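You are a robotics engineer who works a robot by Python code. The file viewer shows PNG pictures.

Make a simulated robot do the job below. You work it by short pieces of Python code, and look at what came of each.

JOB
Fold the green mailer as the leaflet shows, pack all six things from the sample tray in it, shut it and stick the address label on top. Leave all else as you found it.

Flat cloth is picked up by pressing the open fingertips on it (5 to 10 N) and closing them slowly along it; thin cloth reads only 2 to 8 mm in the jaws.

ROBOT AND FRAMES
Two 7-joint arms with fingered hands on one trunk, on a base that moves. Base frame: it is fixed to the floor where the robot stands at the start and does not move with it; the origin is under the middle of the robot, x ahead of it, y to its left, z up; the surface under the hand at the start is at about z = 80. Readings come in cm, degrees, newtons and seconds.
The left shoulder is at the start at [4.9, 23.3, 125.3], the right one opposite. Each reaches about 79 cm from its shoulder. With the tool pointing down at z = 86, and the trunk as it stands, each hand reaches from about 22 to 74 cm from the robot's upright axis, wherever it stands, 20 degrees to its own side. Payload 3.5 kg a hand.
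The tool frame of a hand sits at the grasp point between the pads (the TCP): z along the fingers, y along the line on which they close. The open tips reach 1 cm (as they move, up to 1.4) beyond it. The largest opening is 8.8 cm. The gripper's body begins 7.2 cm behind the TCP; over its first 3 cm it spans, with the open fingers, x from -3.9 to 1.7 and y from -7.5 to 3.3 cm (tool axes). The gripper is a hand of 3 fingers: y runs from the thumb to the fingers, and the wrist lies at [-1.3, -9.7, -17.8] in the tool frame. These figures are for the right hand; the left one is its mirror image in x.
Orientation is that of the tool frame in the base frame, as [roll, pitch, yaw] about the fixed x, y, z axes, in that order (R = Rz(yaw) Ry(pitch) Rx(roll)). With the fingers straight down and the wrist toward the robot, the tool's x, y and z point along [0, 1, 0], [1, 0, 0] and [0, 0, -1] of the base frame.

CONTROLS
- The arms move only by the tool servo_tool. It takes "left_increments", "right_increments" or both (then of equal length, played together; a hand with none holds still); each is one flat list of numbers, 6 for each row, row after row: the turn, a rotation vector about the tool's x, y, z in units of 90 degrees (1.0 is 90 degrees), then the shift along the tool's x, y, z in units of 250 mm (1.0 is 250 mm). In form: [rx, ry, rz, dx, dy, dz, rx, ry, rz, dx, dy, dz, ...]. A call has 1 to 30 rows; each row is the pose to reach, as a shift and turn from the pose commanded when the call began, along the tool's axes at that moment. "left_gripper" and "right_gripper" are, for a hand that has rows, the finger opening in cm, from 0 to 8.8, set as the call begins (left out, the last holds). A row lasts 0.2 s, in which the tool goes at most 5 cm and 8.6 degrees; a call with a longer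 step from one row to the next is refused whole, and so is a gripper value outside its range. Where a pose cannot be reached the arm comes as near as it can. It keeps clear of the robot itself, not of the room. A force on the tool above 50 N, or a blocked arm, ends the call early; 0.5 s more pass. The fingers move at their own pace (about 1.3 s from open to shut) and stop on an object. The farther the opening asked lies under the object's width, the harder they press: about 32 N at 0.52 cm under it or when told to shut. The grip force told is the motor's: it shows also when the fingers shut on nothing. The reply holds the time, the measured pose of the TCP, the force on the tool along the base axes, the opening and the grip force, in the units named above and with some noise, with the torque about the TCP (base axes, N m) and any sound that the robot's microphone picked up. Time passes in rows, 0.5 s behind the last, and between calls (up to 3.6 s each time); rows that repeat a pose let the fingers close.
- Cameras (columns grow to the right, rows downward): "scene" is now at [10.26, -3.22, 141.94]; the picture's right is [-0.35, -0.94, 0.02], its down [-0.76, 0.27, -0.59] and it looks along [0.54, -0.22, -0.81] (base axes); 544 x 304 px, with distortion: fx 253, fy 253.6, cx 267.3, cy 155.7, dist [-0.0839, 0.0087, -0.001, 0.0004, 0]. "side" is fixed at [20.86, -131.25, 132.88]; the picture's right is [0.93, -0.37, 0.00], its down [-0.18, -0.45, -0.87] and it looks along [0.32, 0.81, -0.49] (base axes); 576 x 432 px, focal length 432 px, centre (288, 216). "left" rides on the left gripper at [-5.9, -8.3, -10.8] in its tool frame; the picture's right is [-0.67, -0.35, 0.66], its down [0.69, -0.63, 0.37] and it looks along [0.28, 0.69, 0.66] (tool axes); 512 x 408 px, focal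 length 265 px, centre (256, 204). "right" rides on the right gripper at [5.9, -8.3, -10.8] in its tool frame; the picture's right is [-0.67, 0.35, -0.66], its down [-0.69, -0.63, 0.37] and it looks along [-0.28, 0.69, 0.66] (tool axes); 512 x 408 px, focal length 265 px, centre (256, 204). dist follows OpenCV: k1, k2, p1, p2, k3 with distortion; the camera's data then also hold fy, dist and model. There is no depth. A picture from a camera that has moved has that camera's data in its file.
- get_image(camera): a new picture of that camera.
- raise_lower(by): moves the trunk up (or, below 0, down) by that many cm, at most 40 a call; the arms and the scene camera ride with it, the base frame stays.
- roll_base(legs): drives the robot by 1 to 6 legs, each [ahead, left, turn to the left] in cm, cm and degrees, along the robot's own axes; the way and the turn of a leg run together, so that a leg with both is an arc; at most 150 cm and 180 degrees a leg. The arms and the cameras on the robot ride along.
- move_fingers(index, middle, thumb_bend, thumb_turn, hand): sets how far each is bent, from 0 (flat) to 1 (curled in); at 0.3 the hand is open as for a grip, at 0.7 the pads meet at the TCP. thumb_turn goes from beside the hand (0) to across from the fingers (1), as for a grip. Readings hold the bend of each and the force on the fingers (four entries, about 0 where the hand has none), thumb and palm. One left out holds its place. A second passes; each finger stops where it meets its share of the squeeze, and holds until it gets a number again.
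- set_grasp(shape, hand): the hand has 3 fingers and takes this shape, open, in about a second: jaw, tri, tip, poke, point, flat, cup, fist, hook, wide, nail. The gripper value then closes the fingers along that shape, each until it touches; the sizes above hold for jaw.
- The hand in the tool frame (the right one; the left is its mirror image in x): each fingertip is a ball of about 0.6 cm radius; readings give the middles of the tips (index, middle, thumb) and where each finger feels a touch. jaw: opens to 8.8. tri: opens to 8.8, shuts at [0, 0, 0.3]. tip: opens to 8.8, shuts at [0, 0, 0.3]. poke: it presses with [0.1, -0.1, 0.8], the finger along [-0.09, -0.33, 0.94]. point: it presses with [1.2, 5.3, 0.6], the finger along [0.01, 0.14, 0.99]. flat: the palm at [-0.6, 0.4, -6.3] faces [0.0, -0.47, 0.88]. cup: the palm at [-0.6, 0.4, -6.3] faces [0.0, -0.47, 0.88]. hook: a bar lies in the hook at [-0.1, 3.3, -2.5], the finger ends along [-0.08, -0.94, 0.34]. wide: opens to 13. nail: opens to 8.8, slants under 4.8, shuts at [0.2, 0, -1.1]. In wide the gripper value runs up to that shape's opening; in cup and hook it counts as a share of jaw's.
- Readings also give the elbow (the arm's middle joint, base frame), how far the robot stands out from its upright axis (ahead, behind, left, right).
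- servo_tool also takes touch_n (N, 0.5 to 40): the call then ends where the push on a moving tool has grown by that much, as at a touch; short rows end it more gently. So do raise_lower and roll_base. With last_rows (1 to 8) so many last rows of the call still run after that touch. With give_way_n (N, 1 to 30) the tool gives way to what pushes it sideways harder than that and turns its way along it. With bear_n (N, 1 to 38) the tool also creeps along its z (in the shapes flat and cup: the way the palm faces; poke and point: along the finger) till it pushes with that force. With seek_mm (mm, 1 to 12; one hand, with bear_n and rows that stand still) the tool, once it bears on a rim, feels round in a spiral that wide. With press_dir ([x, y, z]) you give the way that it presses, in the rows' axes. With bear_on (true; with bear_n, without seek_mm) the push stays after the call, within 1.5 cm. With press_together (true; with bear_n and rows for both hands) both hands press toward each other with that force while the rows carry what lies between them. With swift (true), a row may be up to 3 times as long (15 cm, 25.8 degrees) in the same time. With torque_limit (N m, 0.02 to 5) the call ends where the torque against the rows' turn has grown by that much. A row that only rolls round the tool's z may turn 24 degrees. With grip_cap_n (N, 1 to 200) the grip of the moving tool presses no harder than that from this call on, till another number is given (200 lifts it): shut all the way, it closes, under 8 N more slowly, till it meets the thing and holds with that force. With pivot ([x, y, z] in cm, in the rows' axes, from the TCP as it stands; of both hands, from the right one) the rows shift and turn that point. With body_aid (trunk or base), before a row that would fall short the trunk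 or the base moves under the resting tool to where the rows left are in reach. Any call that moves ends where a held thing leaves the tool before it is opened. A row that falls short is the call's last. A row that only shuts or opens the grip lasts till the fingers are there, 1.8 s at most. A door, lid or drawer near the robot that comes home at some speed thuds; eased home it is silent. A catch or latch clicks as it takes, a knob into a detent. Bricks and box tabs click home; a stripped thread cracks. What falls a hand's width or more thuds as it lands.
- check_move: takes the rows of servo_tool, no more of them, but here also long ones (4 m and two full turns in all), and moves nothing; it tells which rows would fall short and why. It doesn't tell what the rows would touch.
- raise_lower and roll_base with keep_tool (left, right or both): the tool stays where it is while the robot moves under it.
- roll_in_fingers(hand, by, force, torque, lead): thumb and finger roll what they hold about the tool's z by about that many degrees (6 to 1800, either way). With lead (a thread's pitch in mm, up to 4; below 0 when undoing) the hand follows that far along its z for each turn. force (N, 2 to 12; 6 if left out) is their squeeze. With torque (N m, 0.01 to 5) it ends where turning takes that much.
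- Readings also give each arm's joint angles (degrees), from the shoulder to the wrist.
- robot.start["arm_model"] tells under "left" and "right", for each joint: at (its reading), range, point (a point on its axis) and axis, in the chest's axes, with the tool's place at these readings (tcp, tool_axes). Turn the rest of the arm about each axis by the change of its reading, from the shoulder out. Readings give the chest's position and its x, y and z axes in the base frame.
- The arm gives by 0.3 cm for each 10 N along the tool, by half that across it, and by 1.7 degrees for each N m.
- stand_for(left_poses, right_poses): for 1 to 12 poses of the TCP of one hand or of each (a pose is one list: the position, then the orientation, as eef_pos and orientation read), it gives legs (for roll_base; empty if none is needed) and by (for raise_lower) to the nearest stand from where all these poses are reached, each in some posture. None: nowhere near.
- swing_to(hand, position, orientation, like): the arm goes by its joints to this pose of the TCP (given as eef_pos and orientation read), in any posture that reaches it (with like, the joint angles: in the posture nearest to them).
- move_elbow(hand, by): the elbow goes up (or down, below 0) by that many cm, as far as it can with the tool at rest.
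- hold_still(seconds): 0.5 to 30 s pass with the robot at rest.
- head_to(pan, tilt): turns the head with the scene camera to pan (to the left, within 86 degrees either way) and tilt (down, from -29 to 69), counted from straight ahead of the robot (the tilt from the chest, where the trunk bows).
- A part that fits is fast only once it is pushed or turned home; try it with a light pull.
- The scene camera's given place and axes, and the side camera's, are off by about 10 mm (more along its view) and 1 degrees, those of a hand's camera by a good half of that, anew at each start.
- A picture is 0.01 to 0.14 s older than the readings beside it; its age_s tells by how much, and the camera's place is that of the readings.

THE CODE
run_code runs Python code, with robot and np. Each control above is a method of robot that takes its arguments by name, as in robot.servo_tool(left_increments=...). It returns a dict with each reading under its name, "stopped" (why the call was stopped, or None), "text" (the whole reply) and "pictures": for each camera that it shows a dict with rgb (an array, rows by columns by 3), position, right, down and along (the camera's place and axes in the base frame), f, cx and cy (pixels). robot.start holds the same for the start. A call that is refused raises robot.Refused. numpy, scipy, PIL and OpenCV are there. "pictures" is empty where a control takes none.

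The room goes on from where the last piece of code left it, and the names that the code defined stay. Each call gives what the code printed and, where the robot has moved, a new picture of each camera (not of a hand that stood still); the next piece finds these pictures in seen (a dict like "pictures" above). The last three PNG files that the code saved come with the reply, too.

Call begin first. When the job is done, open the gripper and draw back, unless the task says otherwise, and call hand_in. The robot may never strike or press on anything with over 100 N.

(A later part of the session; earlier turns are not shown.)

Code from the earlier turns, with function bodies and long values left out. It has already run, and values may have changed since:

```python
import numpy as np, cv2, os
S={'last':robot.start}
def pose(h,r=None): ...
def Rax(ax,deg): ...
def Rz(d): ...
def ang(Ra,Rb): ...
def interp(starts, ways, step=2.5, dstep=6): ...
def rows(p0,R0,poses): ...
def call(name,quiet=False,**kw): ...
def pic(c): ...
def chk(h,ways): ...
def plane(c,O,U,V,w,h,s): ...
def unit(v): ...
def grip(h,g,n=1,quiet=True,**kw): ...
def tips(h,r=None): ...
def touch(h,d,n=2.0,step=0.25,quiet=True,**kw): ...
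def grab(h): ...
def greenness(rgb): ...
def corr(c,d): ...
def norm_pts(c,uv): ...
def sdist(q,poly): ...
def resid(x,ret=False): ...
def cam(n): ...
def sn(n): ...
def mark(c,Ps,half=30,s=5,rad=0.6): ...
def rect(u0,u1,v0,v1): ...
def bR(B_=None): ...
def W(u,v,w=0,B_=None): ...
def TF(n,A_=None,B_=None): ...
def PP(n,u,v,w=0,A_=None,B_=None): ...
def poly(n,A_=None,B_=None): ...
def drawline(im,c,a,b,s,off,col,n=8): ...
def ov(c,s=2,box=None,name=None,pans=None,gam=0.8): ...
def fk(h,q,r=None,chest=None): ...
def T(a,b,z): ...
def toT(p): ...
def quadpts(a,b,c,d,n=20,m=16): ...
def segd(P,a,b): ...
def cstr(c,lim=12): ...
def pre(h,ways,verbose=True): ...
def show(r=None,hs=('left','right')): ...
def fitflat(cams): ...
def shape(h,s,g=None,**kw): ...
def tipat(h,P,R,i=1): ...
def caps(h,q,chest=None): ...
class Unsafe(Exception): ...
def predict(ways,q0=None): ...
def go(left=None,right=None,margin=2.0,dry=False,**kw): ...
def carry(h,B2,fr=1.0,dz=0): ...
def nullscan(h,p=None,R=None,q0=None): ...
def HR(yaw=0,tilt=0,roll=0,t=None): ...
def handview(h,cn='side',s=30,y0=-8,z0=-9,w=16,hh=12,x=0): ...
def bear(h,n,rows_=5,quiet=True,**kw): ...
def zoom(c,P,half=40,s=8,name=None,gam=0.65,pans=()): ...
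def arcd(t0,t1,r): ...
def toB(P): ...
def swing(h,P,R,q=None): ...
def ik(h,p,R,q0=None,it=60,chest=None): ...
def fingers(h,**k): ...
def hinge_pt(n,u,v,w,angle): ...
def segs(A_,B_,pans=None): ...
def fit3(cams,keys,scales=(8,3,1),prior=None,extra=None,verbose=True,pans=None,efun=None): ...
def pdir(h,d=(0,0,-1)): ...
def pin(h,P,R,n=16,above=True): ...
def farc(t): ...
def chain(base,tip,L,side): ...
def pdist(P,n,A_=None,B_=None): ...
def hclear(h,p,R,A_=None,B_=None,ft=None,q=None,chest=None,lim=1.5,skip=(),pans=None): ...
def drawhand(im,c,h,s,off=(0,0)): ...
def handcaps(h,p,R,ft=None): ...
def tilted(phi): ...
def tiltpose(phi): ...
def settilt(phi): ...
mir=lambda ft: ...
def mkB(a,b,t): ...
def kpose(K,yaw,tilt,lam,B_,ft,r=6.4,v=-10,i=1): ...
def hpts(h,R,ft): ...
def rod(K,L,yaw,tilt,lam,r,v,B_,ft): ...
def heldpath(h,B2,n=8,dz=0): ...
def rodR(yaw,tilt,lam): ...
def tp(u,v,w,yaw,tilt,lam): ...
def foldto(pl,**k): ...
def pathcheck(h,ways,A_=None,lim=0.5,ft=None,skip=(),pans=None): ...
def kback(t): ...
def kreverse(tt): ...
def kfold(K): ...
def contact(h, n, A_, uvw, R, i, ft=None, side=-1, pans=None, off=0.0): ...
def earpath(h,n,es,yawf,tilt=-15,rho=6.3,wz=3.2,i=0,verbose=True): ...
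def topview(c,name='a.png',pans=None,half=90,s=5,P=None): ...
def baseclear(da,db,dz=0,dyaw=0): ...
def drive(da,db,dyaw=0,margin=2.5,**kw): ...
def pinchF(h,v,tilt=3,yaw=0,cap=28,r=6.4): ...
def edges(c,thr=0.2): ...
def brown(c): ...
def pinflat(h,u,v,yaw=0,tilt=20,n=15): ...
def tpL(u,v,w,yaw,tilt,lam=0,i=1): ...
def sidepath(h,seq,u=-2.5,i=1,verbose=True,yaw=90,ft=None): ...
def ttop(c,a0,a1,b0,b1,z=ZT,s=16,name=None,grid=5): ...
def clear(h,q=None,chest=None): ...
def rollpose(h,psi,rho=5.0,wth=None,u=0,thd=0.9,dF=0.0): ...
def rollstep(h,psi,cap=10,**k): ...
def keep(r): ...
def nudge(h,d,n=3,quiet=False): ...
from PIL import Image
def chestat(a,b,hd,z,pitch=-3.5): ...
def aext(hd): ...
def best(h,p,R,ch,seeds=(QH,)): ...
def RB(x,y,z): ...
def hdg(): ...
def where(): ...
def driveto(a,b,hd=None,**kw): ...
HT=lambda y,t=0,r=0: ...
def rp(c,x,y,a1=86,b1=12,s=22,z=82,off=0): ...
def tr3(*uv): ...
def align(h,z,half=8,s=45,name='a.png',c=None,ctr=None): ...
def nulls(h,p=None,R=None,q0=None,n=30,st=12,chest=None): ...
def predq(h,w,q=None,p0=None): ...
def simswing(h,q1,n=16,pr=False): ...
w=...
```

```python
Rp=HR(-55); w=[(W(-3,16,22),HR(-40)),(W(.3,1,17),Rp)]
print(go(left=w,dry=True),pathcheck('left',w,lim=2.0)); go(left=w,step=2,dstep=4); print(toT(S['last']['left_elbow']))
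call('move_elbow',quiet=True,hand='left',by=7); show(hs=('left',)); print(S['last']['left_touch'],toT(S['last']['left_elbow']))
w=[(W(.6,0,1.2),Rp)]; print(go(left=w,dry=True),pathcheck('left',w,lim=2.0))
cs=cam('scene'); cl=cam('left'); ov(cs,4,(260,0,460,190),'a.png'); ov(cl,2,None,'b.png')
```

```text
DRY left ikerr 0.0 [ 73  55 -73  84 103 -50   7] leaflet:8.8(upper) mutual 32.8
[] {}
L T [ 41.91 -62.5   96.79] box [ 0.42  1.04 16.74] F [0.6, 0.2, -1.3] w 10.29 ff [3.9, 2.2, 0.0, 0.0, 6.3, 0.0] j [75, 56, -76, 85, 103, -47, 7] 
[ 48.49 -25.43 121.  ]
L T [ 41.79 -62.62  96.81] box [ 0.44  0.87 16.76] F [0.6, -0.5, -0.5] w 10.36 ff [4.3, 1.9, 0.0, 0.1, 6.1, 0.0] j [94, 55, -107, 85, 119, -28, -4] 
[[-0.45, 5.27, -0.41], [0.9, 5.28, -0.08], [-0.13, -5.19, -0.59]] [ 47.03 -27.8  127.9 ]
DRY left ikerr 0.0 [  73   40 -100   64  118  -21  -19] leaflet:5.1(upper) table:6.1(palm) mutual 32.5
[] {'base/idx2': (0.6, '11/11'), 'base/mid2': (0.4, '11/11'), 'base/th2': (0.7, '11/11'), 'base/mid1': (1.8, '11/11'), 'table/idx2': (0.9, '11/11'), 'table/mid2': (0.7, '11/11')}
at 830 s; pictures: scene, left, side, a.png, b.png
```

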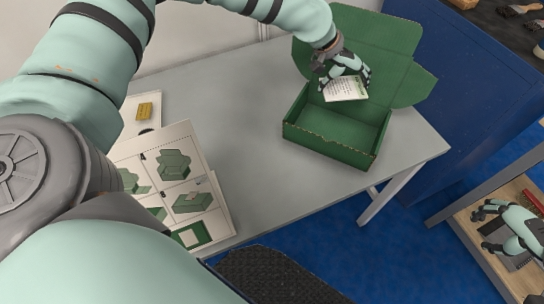

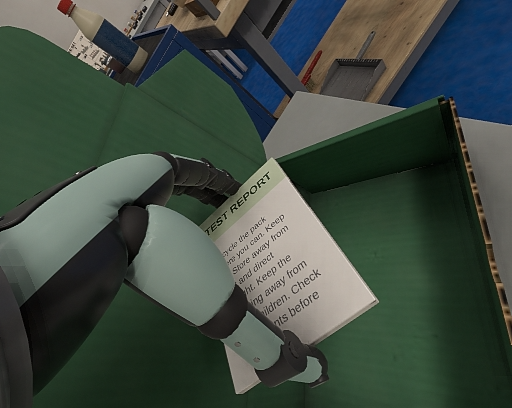

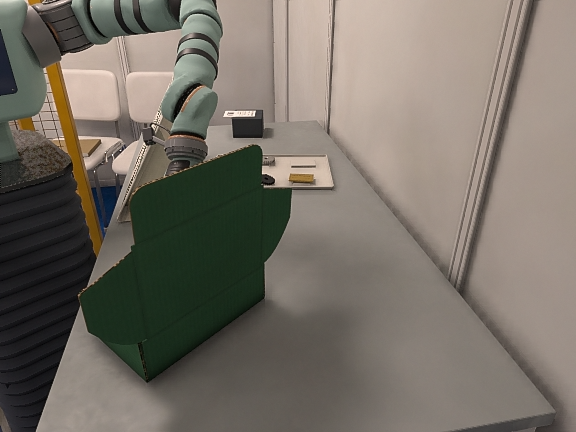

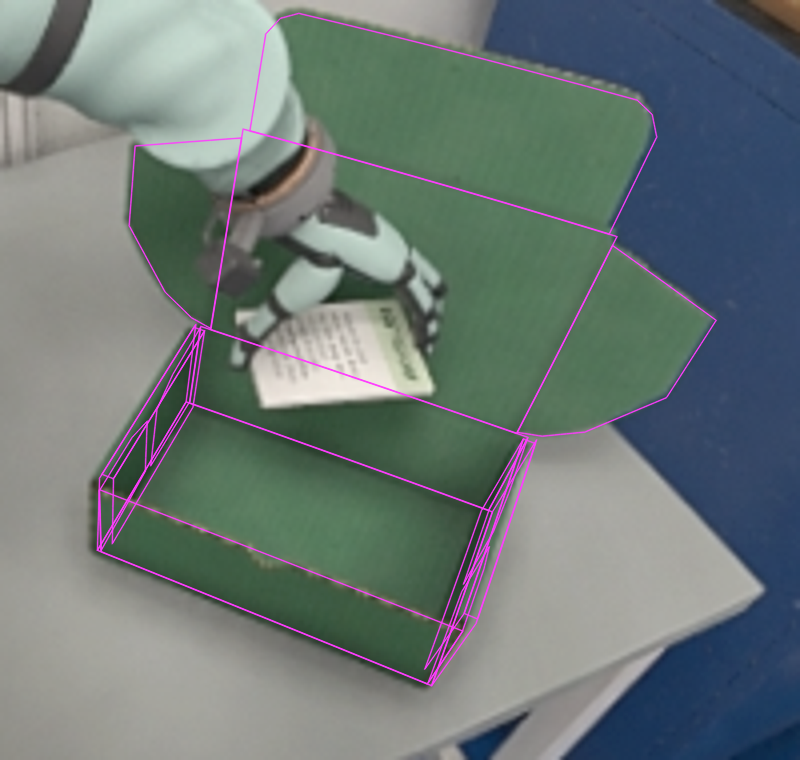

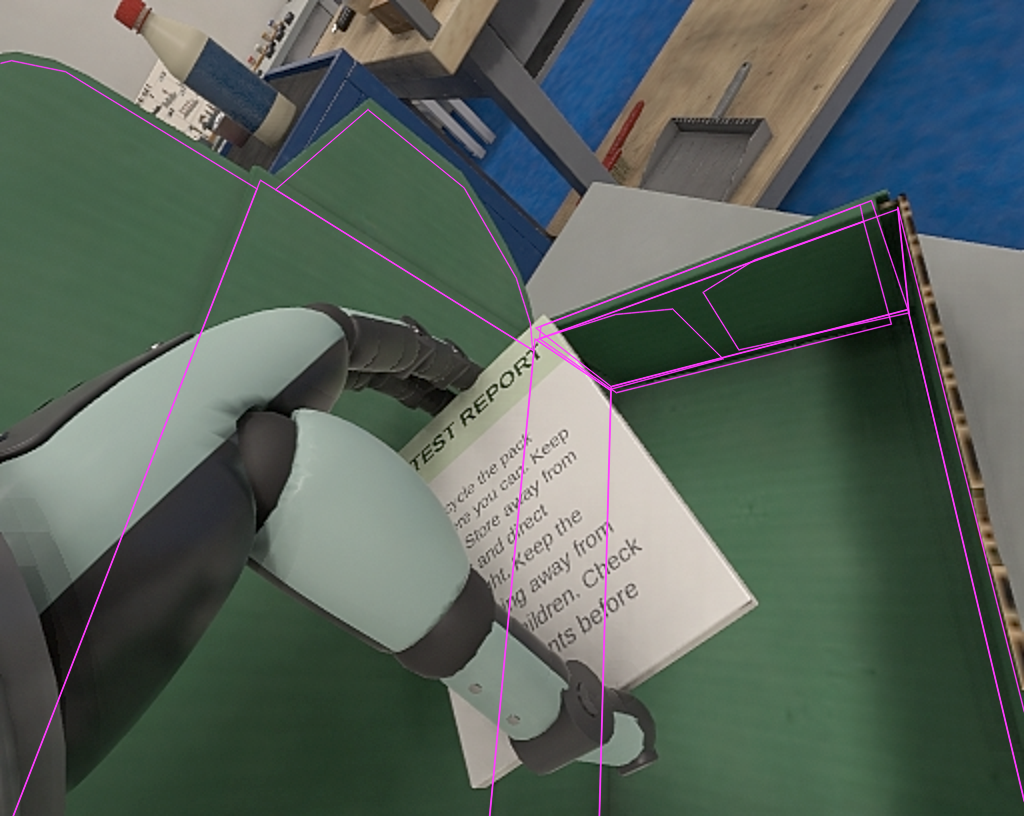

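```python
Rp=HR(-62); w=[(W(.7,-1.5,10),Rp),(W(.7,-1.5,2.4),Rp)]
print(go(left=w,dry=True),pathcheck('left',w,lim=1.5))
go(left=w,step=1.5,dstep=3); print(S['last']['left_touch'])
r=touch('left',[0,0,-2.6],n=2.0,step=.15); show(hs=('left',)); print(toB(tips('left')),r['left_touch'])
ov(cam('left'),2,None,'a.png',pans=())
```

```text
DRY left ikerr 0.0 [ 72  39 -94  61 125 -29 -30] leaflet:4.6(upper) table:7.3(palm) mutual 32.2
[] {}
L T [ 40.2  -64.26  82.49] box [ 0.7  -1.4   2.44] F [0.4, 0.6, -0.9] w 10.41 ff [4.4, 1.8, 0.1, 0.0, 6.0, 0.1] j [72, 40, -94, 62, 125, -28, -30] leaflet:4.8(upper) table:7.4(palm)
[[-0.53, 5.31, -0.32], [0.99, 5.36, -0.1], [-0.01, -5.2, -0.59]]
L T [ 40.16 -64.34  80.89] box [ 0.74 -1.47  0.84] F [0.5, -0.3, 0.3] w 10.38 ff [3.8, 2.0, 0.0, 0.0, 5.5, 0.0] j [69, 38, -92, 59, 125, -29, -32] leaflet:3.5(upper) table:5.8(palm)
STOPPED stopped in row 13 (left hand): the force on the tool changed by as much as was asked; the commanded pose now lies on the row's lin
[[ 2.98 -6.69  1.01]
 [ 4.25 -6.07  1.02]
 [-1.96  3.58  1.08]] [[-0.51, 5.32, -0.36], [0.87, 5.41, -0.04], [0.01, -5.3, -0.57]]
at 836 s; pictures: scene, left, side, a.png
```

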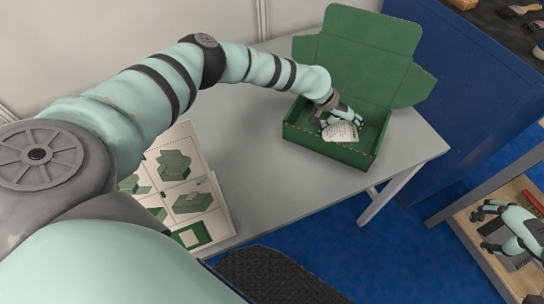

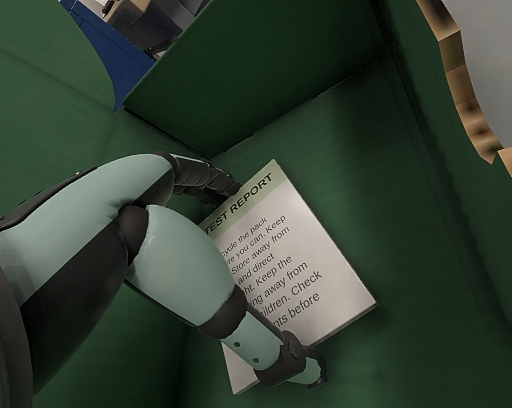

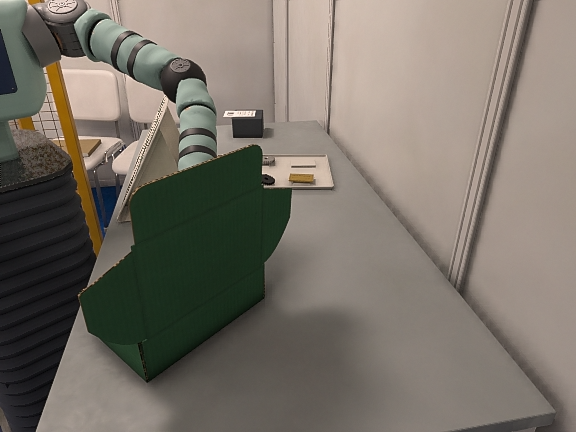

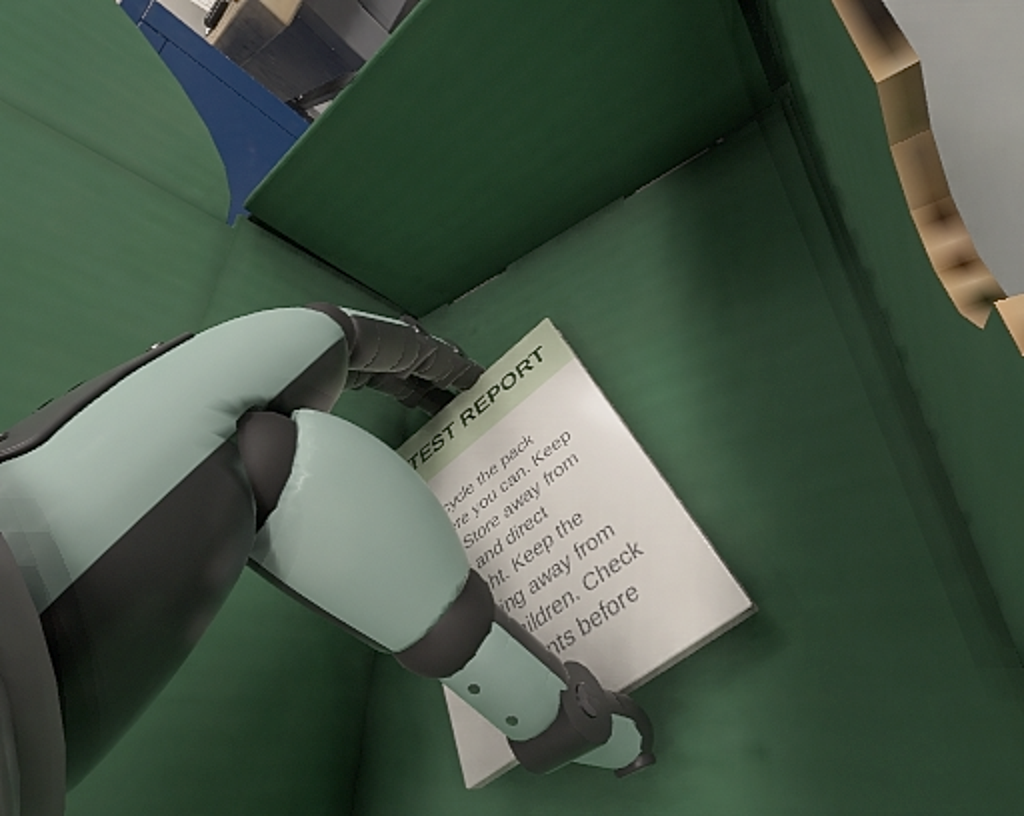

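```python
grip('left',11.9);grip('left',11.9); print(S['last']['left_finger forces'])
w=[(W(.7,-1.5,10),Rp),(W(-1,3,19),HR(-50))]
print(pathcheck('left',w,lim=1.0)); go(left=w,step=2,quiet=True)
shape('left','jaw',8.0); show(hs=('left',))
ov(cam('left'),2,None,'a.png',pans=())
for n,(P,y) in dict(plate=((73.4,-11.5),-16),plate2=((73.4,-11.5),-106),grey=((65,4.1),-30),black=((63.2,-11.2),-30),gold=((52.9,-7),-80),rack=((52.5,1),-79)).items():
    w=[(T(52,-40,101),HT(-80)),(T(P[0],P[1]-3,97),HT(y)),(T(*P,81),HT(y))]
    q,em,cl=predq('left',w); print(n,q.astype(int),round(em,1),round(cl,1))
```

```text
[0.0, 0.0, 0.0, 0.1, 0.1, 0.0]
{}
L T [ 42.52 -60.07  99.  ] box [-1.07  3.04 18.95] F [-0.17, -0.04, 0.13] w 7.9 ff [0.0, 0.1, 0.0, 0.0, 0.1, 0.0] j [99, 61, -112, 93, 112, -25, 6] 
plate [ 35  93 -95  74   2  -9 137] 0.0 7.7
plate2 [ 24  67 -34  14 161 -95 -89] 10.7 1.8
grey [  45   94 -144   76   84   50   25] 10.0 6.2
black [  34  101 -102   98  -34  -24  169] 0.0 6.3
gold [  79  121 -141  112  160  -10  -88] 7.8 4.4
rack [  79  133 -142  109  156  -21  -87] 9.8 4.1
at 842 s; pictures: scene, left, side, a.png
```

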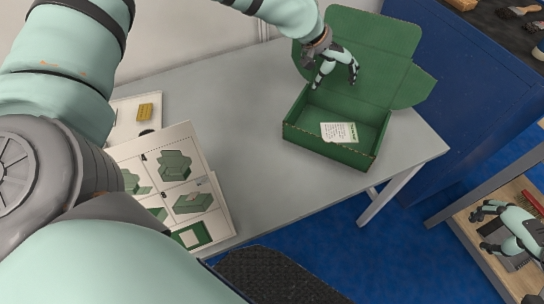

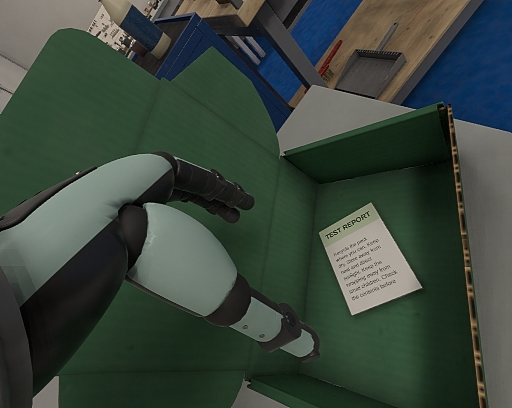

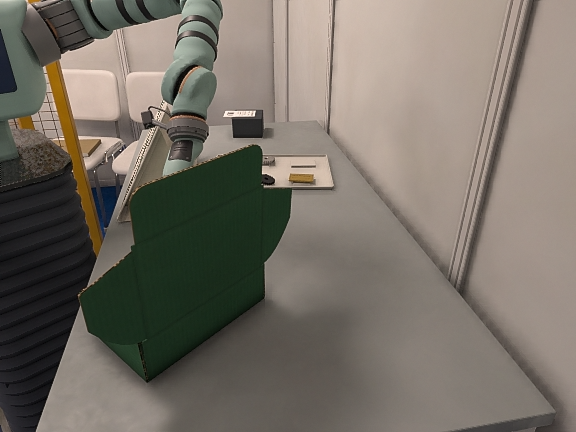

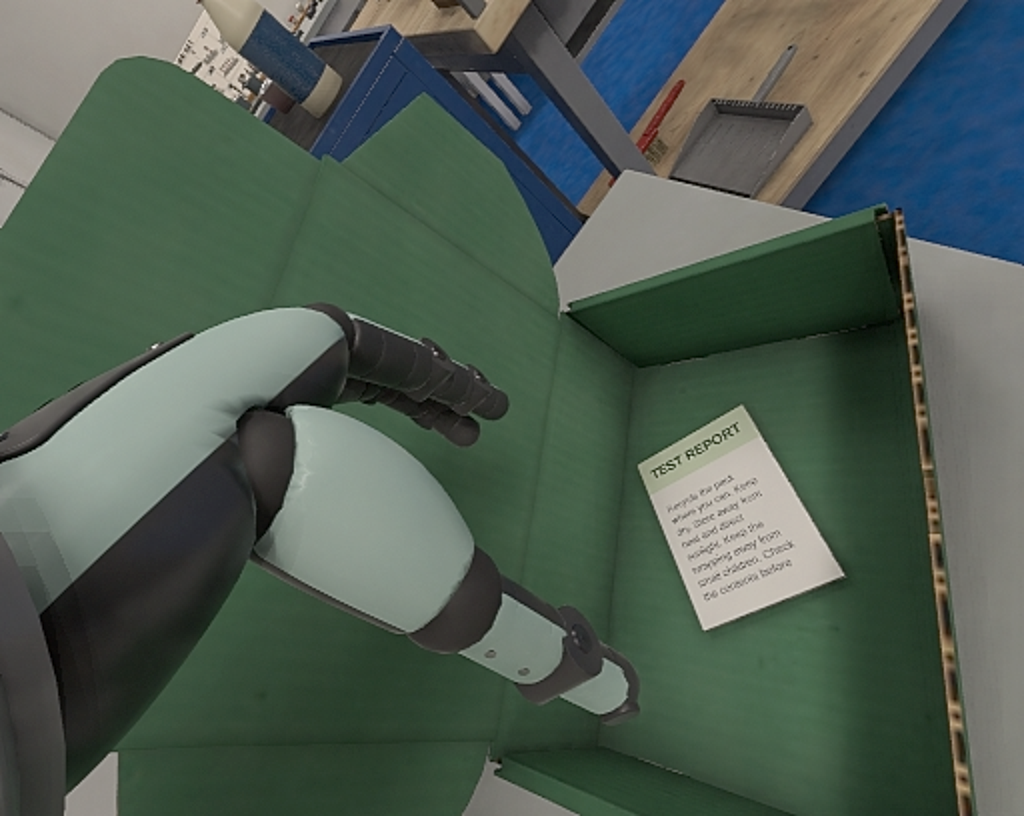

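```python
R=HT(-15.8); w=[(T(54,-40,100),HT(-70)),(T(70,-17,94),R),(T(73.4,-11.45,85),R)]
print(go(left=w,dry=True),pathcheck('left',w,lim=2)); go(left=w,lg=8.3); align('left',81.3); print(toT(tips('left')))
```

```text
DRY left ikerr 0.0 [  54   98 -114   80    2   -8  139] leaflet:8.5(cam) table:9.8(palm) mutual 35.2
[] {}
L T [ 73.34 -11.26  84.93] box [-19.43  57.78   4.88] F [0.3, -0.8, 0.2] w 8.13 ff [0.0, 0.0, 0.0, 0.1, 0.0, 0.0] j [46, 99, -104, 80, 13, -7, 127] 
[[ 77.69 -13.01  84.57]
 [ 78.1  -11.61  84.59]
 [ 68.7   -9.96  84.76]]
at 848 s; pictures: scene, left, side, a.png
```

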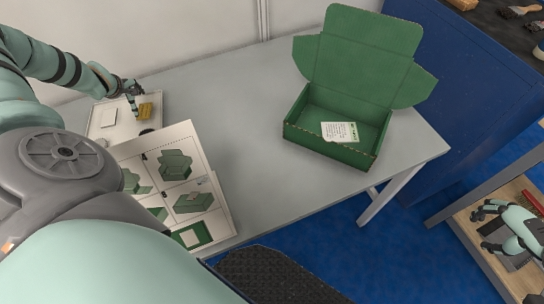

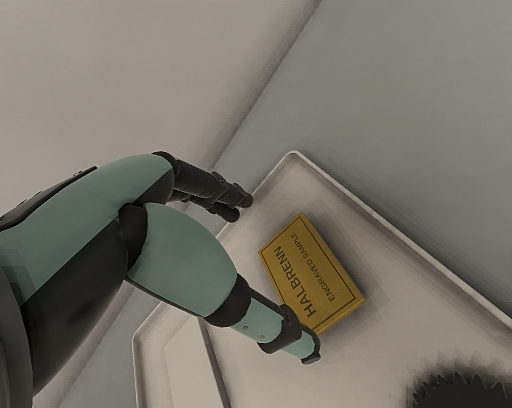

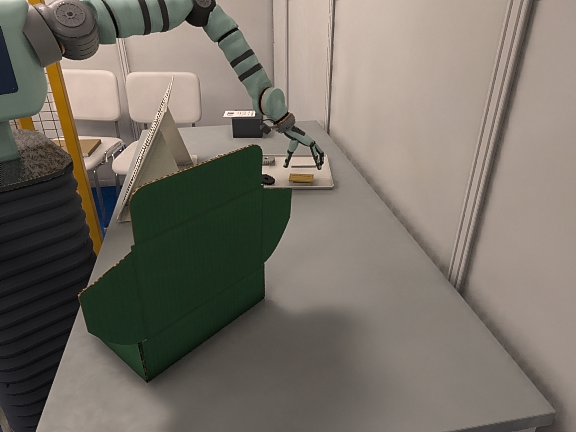

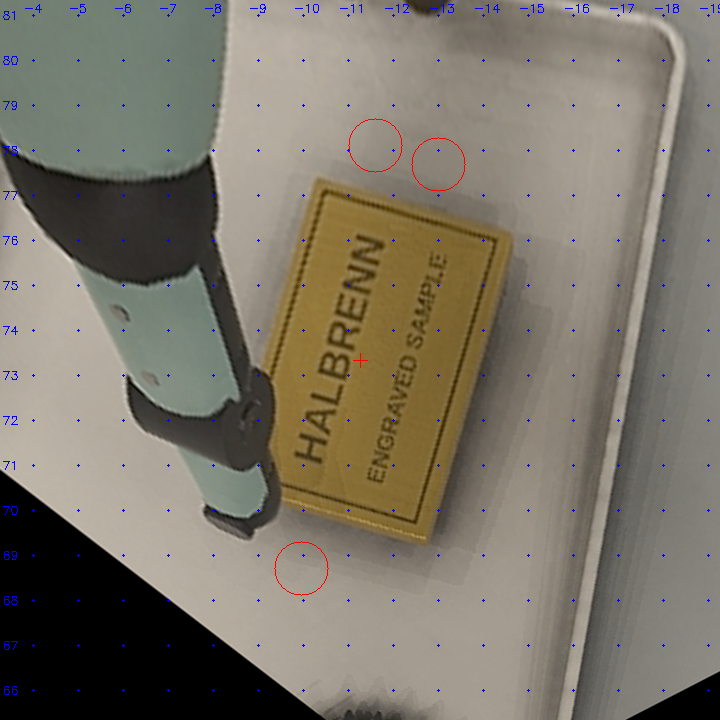

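```python
def pick(a,b,R,up=.2,cap=12,z0=82.6,lift=3,h='left',dz=2.0):
    go(**{h:(T(a,b,z0),R)},quiet=True,step=1.2)
    r=go(**{h:(T(a,b,z0-dz),R)},step=.15,touch_n=2.0,quiet=True); p,_=pose(h); print('down',toT(p),bool(r['stopped']),toT(tips(h))[:,2],r[h+'_touch'],r[h+'_finger forces'])
    go(**{h:(T(a,b,p[2]+up),R)},quiet=True)
    grip(h,0,grip_cap_n=min(cap,6)); r=grip(h,0,grip_cap_n=cap); print('shut',toT(pose(h)[0]),r[h+'_grip_width'],toT(tips(h))[:,2],r[h+'_touch'],r[h+'_finger forces'])
    if lift:
        p,_=pose(h); r=go(**{h:(p+[0,0,lift],R)},step=.8,hold=3); print(r[h+'_touch'])
pick(73.35,-11.62,R,up=.15)
ov(cam('side'),8,(255,115,345,195),'a.png',pans=(),gam=.9)
```

```text
Traceback (most recent call last):
  File "code146", line 8, in <module>
    pick(73.35,-11.62,R,up=.15)
    ~~~~^^^^^^^^^^^^^^^^^^^^^^^
  File "code146", line 3, in pick
    r=go(**{h:(T(a,b,z0-dz),R)},step=.15,touch_n=2.0,quiet=True); p,_=pose(h); print('down',toT(p),bool(r['stopped']),toT(tips(h))[:,2],r[h+'_touch'],r[h+'_finger forces'])
                                                                                                                                        ~^^^^^^^^^^^^
KeyError: 'left_touch'
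at 851 s; pictures: scene, left, side
```

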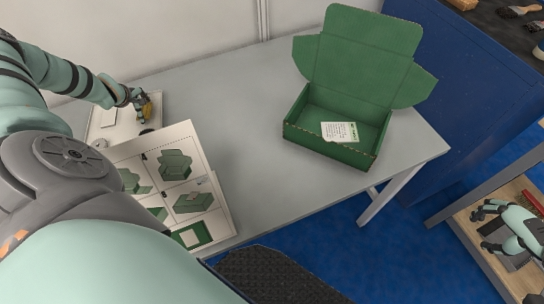

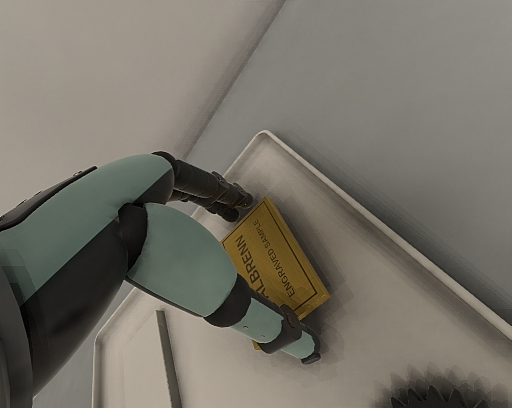

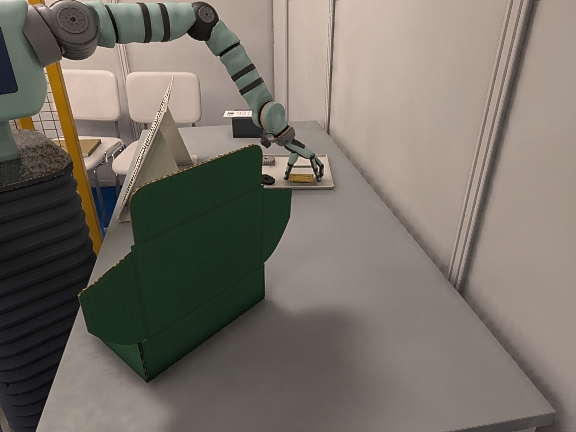

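```python
show(hs=('left',)); print(toT(tips('left'))); print(S['last']['text'][:600])
```

```text
L T [ 73.39 -11.67  81.46] box [-19.08  57.56   1.41] F [-0.4, 0.3, 0.2] w 8.12 ff [0.1, 0.4, 0.1, 0.0, 0.0, 0.0] j [35, 94, -94, 75, 7, -9, 133] table:6.2(palm)
STOPPED stopped in row 11 (left hand): the force on the tool changed by as much as was asked; the commanded pose now lies on the row's lin
[[ 77.73 -13.43  81.11]
 [ 78.23 -12.06  81.19]
 [ 68.75 -10.36  81.27]]
time_s: 851.2
left_eef_pos: [69.36, -26.67, 81.46]
left_orientation: [-179.9, -0.1, 62.2]
left_contact_force: [-0.4, 0.3, 0.2]
left_moment: [0.03, -0.03, 0.02]
left_grip_width: 8.12
left_finger_force: 0.0
left_shape: jaw
left_bend: [0.32, 0.32, 0.33, 0.98]
left_finger forces: [0.1, 0.4, 0.1, 0.0, 0.0, 0.0]
left_fingertips: [[-0.51, 4.66, 0.34], [0.94, 4.77, 0.26], [-0.01, -4.82, 0.2]]
left_joint angles: [35.3, 94.1, -94.4, 75.8, 7.1, -9.2, 133.5]
left_elbow: [46.92, -12.2, 122.58]
right_eef_pos: [-11.86, -63.96, 98.85]
right_orientation: [171.2, -0.1, 57.9]
right_contact_force: [0.7, 0.1, 0.5]
at 851 s; pictures: none, as the robot has not moved
```

```python
def shutlift(R,up=.1,cap=12,lift=3,h='left'):
    p,_=pose(h); go(**{h:(p+[0,0,up],R)},quiet=True)
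    grip(h,0,grip_cap_n=min(cap,6)); r=grip(h,0,grip_cap_n=cap); print('shut',toT(pose(h)[0]),r[h+'_grip_width'],toT(tips(h))[:,2],r.get(h+'_touch'),r[h+'_finger forces'])
    if lift:
        p,_=pose(h); r=go(**{h:(p+[0,0,lift],R)},step=.8,hold=3); print(r.get(h+'_touch'))
def down(a,b,R,z0=82.6,dz=2.0,h='left'):
    go(**{h:(T(a,b,z0),R)},quiet=True,step=1.2)
    r=go(**{h:(T(a,b,z0-dz),R)},step=.15,touch_n=2.0,quiet=True); p,_=pose(h); print('down',toT(p),bool(r['stopped']),toT(tips(h))[:,2],r.get(h+'_touch'),r[h+'_finger forces'])
shutlift(R,up=.08)
ov(cam('side'),8,(255,115,345,195),'a.png',pans=(),gam=.9)
```

```text
shut [ 73.46 -11.7   81.42] 6.61 [81.12 81.07 81.13] [[-0.47, 3.15, 0.31], [0.87, 3.05, 0.27], [0.0, -3.94, -0.01]] [7.2, 4.5, 0.1, 0.0, 11.8, 0.0]
L T [ 73.39 -11.62  84.36] box [-19.12  57.59   4.31] F [0.02, 0.16, -1.2] w 6.54 ff [7.2, 4.7, 0.0, 0.0, 12.0, 0.0] j [42, 99, -100, 80, 12, -9, 128] 
[[-0.56, 3.08, 0.39], [0.93, 3.15, 0.35], [-0.04, -3.82, 0.13]]
at 855 s; pictures: scene, left, side, a.png
```

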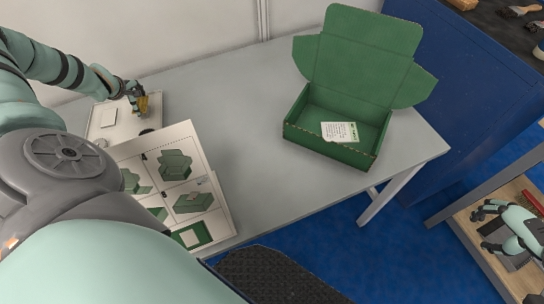

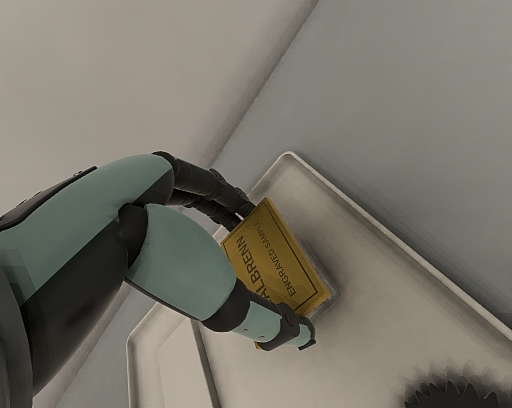

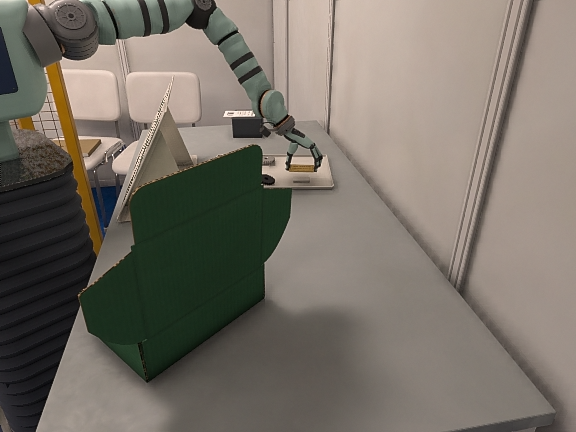

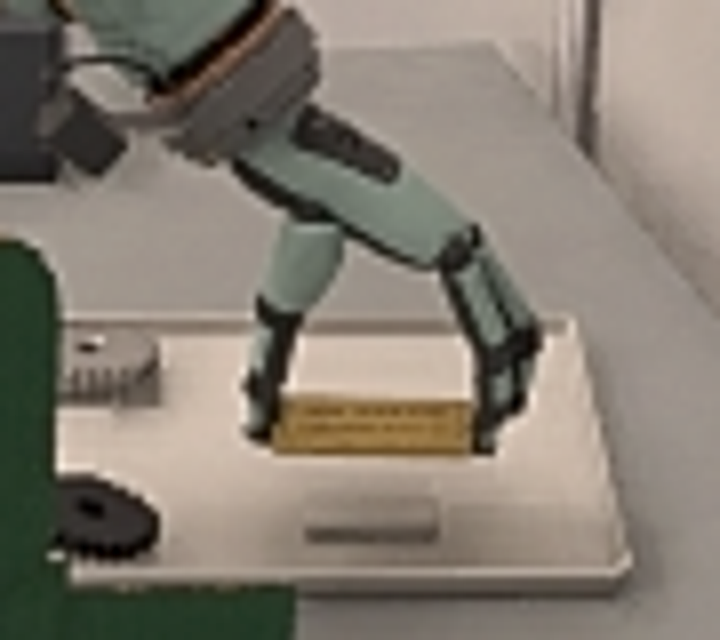

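```python
Rp=HR(-15)
for w0 in ([(T(70,-17,94),R),(T(54,-40,100),HT(-60))],[(T(72,-20,88),R),(T(58,-38,90),HT(-45)),(T(52,-46,97),HT(-60))],[(T(68,-15,100),R),(T(56,-35,104),HT(-60))]):
    w=w0+[(W(0,7.3,15),Rp),(W(1,7.3,1.5),Rp)]
    q,em,cl=predq('left',w); print(q.astype(int),round(em,1),round(cl,1),toT(fk('left',q)[0][3]).round(0),pathcheck('left',w,lim=1.2))
```

```text
[ 71  49 -99  79  49 -36  84] 0.0 6.3 [ 47. -27. 117.] {'base/idx2': (0.4, '52/52'), 'base/mid2': (0.4, '52/52'), 'base/th2': (0.4, '52/52')}
[  77   48 -109   79   46  -31   92] 0.0 7.7 [ 47. -28. 119.] {'base/idx2': (0.4, '52/52'), 'base/mid2': (0.4, '52/52'), 'base/th2': (0.4, '52/52')}
[ 66  50 -91  79  50 -39  78] 0.0 4.9 [ 47. -26. 115.] {'base/idx2': (0.4, '56/56'), 'base/mid2': (0.4, '56/56'), 'base/th2': (0.4, '56/56')}
at 855 s; pictures: none, as the robot has not moved
```

```python
def place(u,v,Rp,w0=2.6,dz=2.6,g=None,h='left',n=2.5):
    w=[(W(u,v,w0),Rp)]; pc=pathcheck(h,w,lim=.5)
    if pc: print('PC',pc)
    r=go(**{h:w},step=1.5,dstep=3,quiet=True)
    if r['stopped']: print(r['stopped']); return
    r=touch(h,[0,0,-dz],n=n,step=.15); print('placed',toB(pose(h)[0]),bool(r['stopped']),toB(tips(h))[:,2],r.get(h+'_touch'),r[h+'_finger forces'],cstr(clear(h),8))
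    return r
w=[(T(72,-20,88),R),(T(58,-38,90),HT(-45)),(T(52,-46,97),HT(-60)),(W(.5,7.3,14),Rp)]
r=go(left=w,step=2,dstep=4); print(r.get('left_touch'))
if not r['stopped']: place(1,7.3,Rp)
```

```text
L T [ 46.97 -58.48  94.04] box [ 0.5   7.5  13.99] F [0.7, 0.5, -0.8] w 6.54 ff [7.1, 4.7, 0.0, 0.0, 11.9, 0.0] j [94, 60, -112, 96, 63, -38, 86] 
[[-0.49, 3.08, 0.43], [0.9, 3.13, 0.28], [-0.01, -3.84, 0.16]]
placed [1.03 7.36 1.17] True [0.81 0.86 0.82] [[-0.51, 3.18, 0.34], [0.91, 3.17, 0.45], [-0.01, -3.93, 0.14]] [7.3, 5.2, 0.1, 0.0, 11.9, 0.0] leaflet:7.6(upper) table:6.3(palm)
at 868 s; pictures: scene, left, side
```

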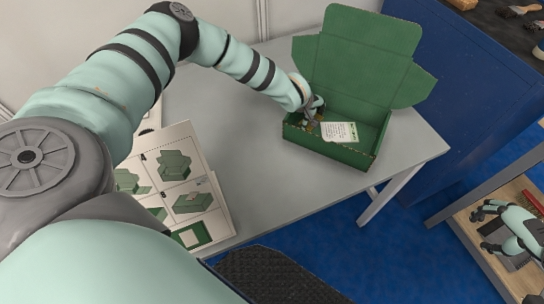

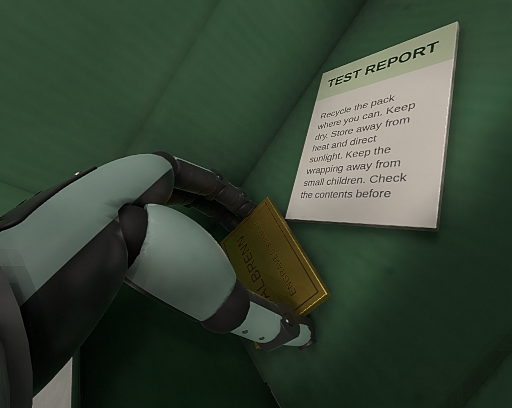

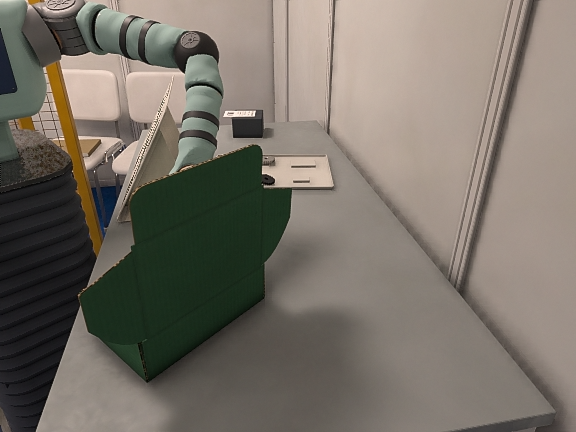

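```python
grip('left',8.0);grip('left',8.0)
w=[(W(.5,7.3,14),Rp),(T(52,-46,97),HT(-60)),(T(60,-32,92),HT(-35)),(T(62,-12,89),HT(0))]
print(go(left=w,dry=True),pathcheck('left',w,lim=1)); go(left=w); G1=cam('left')
w=[(T(65,-5,87),HT(15))]; print(go(left=w,dry=True)); go(left=w); G2=cam('left')
ims=[align('left',81.6,half=6,s=60,name=None,c=c,ctr=(63,-11)) for c in (G1,G2)]
Image.fromarray(np.hstack(ims)).save('a.png')
```

```text
DRY left ikerr 0.0 [  73  114 -126  116   31  -44  136] leaflet:8.7(wrist) table:8.6(palm) mutual 32.1
[] {'K/mid1': (0.9, '1/45')}
L T [ 62.06 -12.04  88.93] box [-25.95  48.54   8.88] F [0.1, -0.5, -0.1] w 7.98 ff [0.0, 0.0, 0.0, 0.0, 0.0, 0.0] j [66, 114, -120, 116, 31, -44, 137] 
DRY left ikerr 0.0 [  63  111 -124  106   34  -40  146] leaflet:9.6(fore2) table:11.8(palm) mutual 37.2
[]
L T [64.94 -5.17 87.14] box [-29.45  55.12   7.09] F [-0.3, 0.1, -0.3] w 7.98 ff [0.0, 0.0, 0.0, 0.1, 0.0, 0.1] j [62, 112, -123, 106, 34, -40, 146]
at 877 s; pictures: scene, left, side, a.png
```

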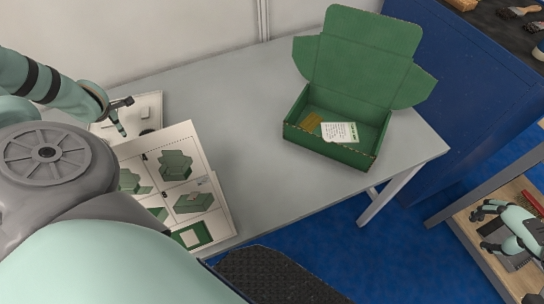

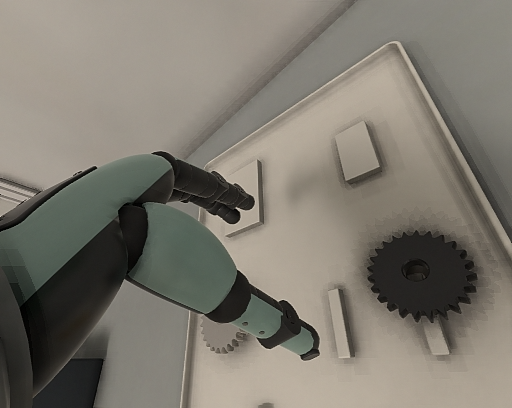

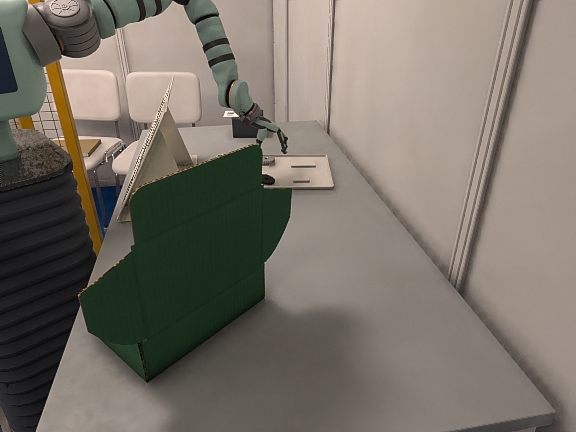

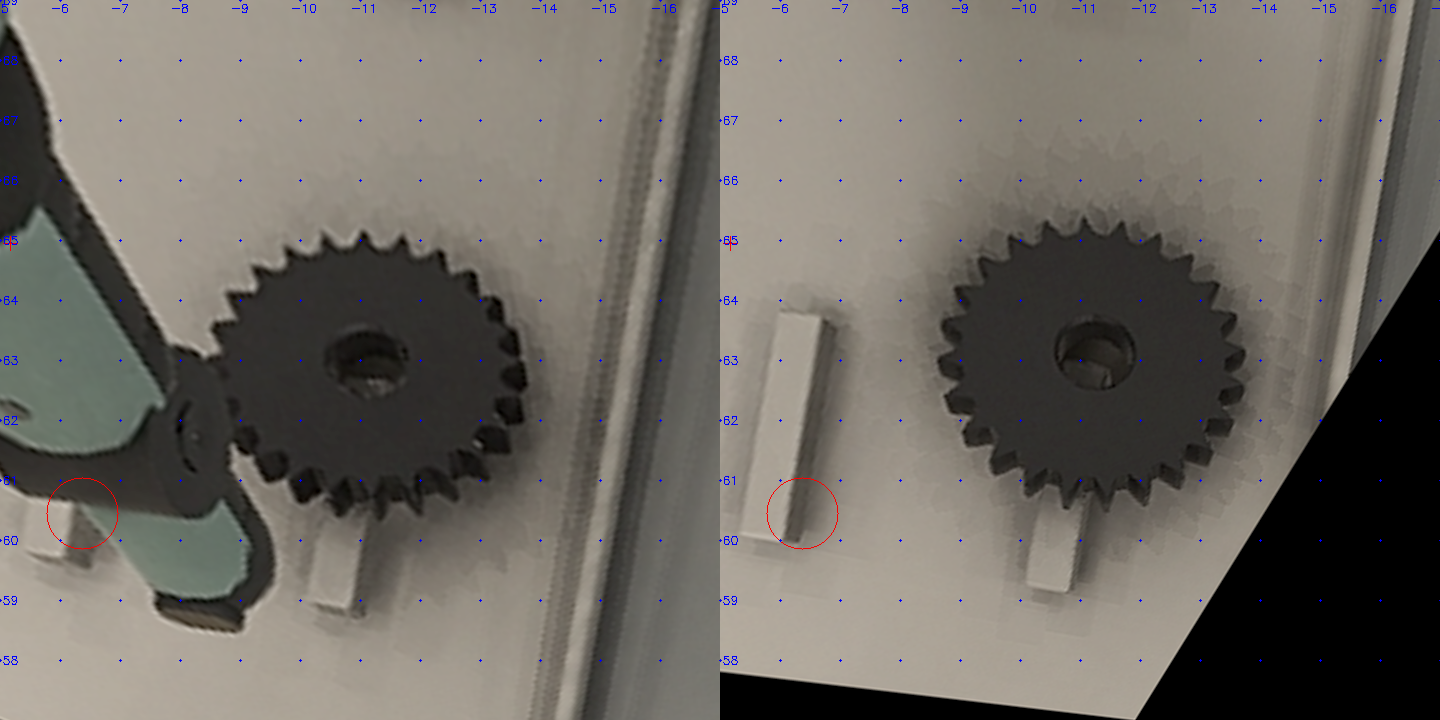

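```python
for y in (35,45,55):
    w=[(T(63.1,-11.25,85),HT(y)),(T(63.1,-11.25,81.4),HT(y))]; q,em,cl=predq('left',w); print(y,q.astype(int),round(em,1),round(cl,1))
R=HT(42); w=[(T(63.1,-11.25,85),R)]; go(left=w,lg=6.6); grip('left',6.6); align('left',81.4,half=6,s=60); print(toT(tips('left')))
```

```text
35 [  62   93 -121  102   57  -59  167] 0.0 10.6
45 [  58   92 -114  100   68  -65  169] 0.0 10.9
55 [ 28  91 -74  97  77 -80 169] 0.0 9.5
L T [ 63.14 -11.27  85.02] box [-25.86  49.87   4.97] F [0.0, -0.6, -0.1] w 6.8 ff [0.0, 0.1, 0.0, 0.0, 0.1, 0.0] j [66, 99, -118, 106, 67, -66, 165] 
[[ 66.33  -8.85  84.58]
 [ 65.46  -7.87  84.67]
 [ 60.17 -13.86  84.59]]
at 879 s; pictures: scene, left, side, a.png
```

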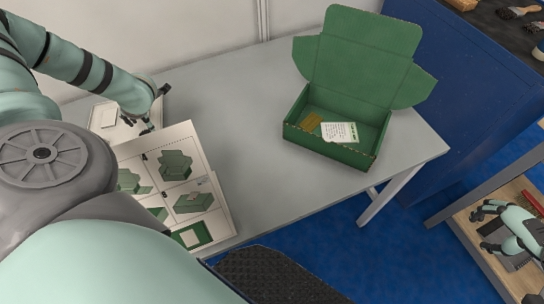

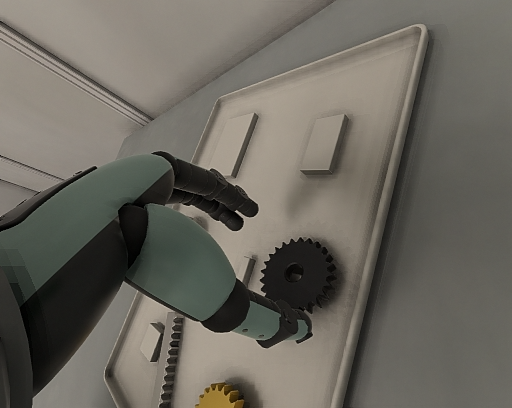

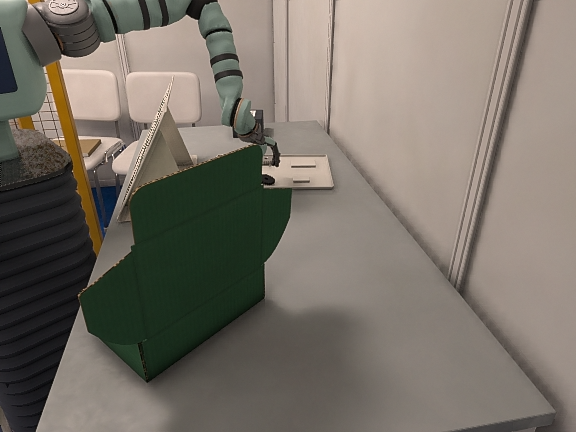

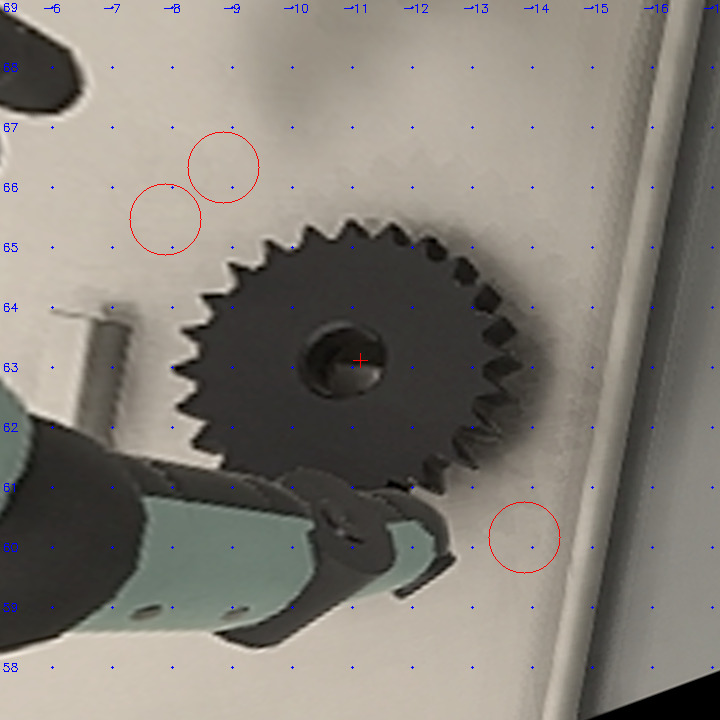

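```python
grip('left',6.2);grip('left',6.2)
down(63.15,-11.05,R,z0=83,dz=2.0)
shutlift(R,up=.1,cap=12)
ov(cam('side'),8,(225,115,315,195),'a.png',pans=(),gam=.9)
```

```text
down [ 63.35 -11.1   81.33] True [80.97 81.06 81.05] [None, [0.65, 3.65, 1.02], None] [0.0, 0.2, 0.1, 0.0, 0.0, 0.0]
shut [ 63.17 -11.05  81.47] 4.31 [81.17 81.15 81.19] [[-0.38, 2.19, 0.29], [0.88, 2.35, 0.26], [0.17, -2.72, 0.22]] [6.9, 4.0, 0.0, 0.0, 11.0, 0.0]
L T [ 63.13 -10.97  84.42] box [-26.1   50.05   4.37] F [0.21, -0.22, -0.67] w 4.26 ff [7.1, 4.1, 0.0, 0.0, 11.5, 0.0] j [64, 99, -117, 105, 67, -65, 164] 
[[-0.43, 2.19, 0.3], [1.04, 2.23, 0.3], [0.11, -2.73, 0.31]]
at 888 s; pictures: scene, left, side, a.png
```

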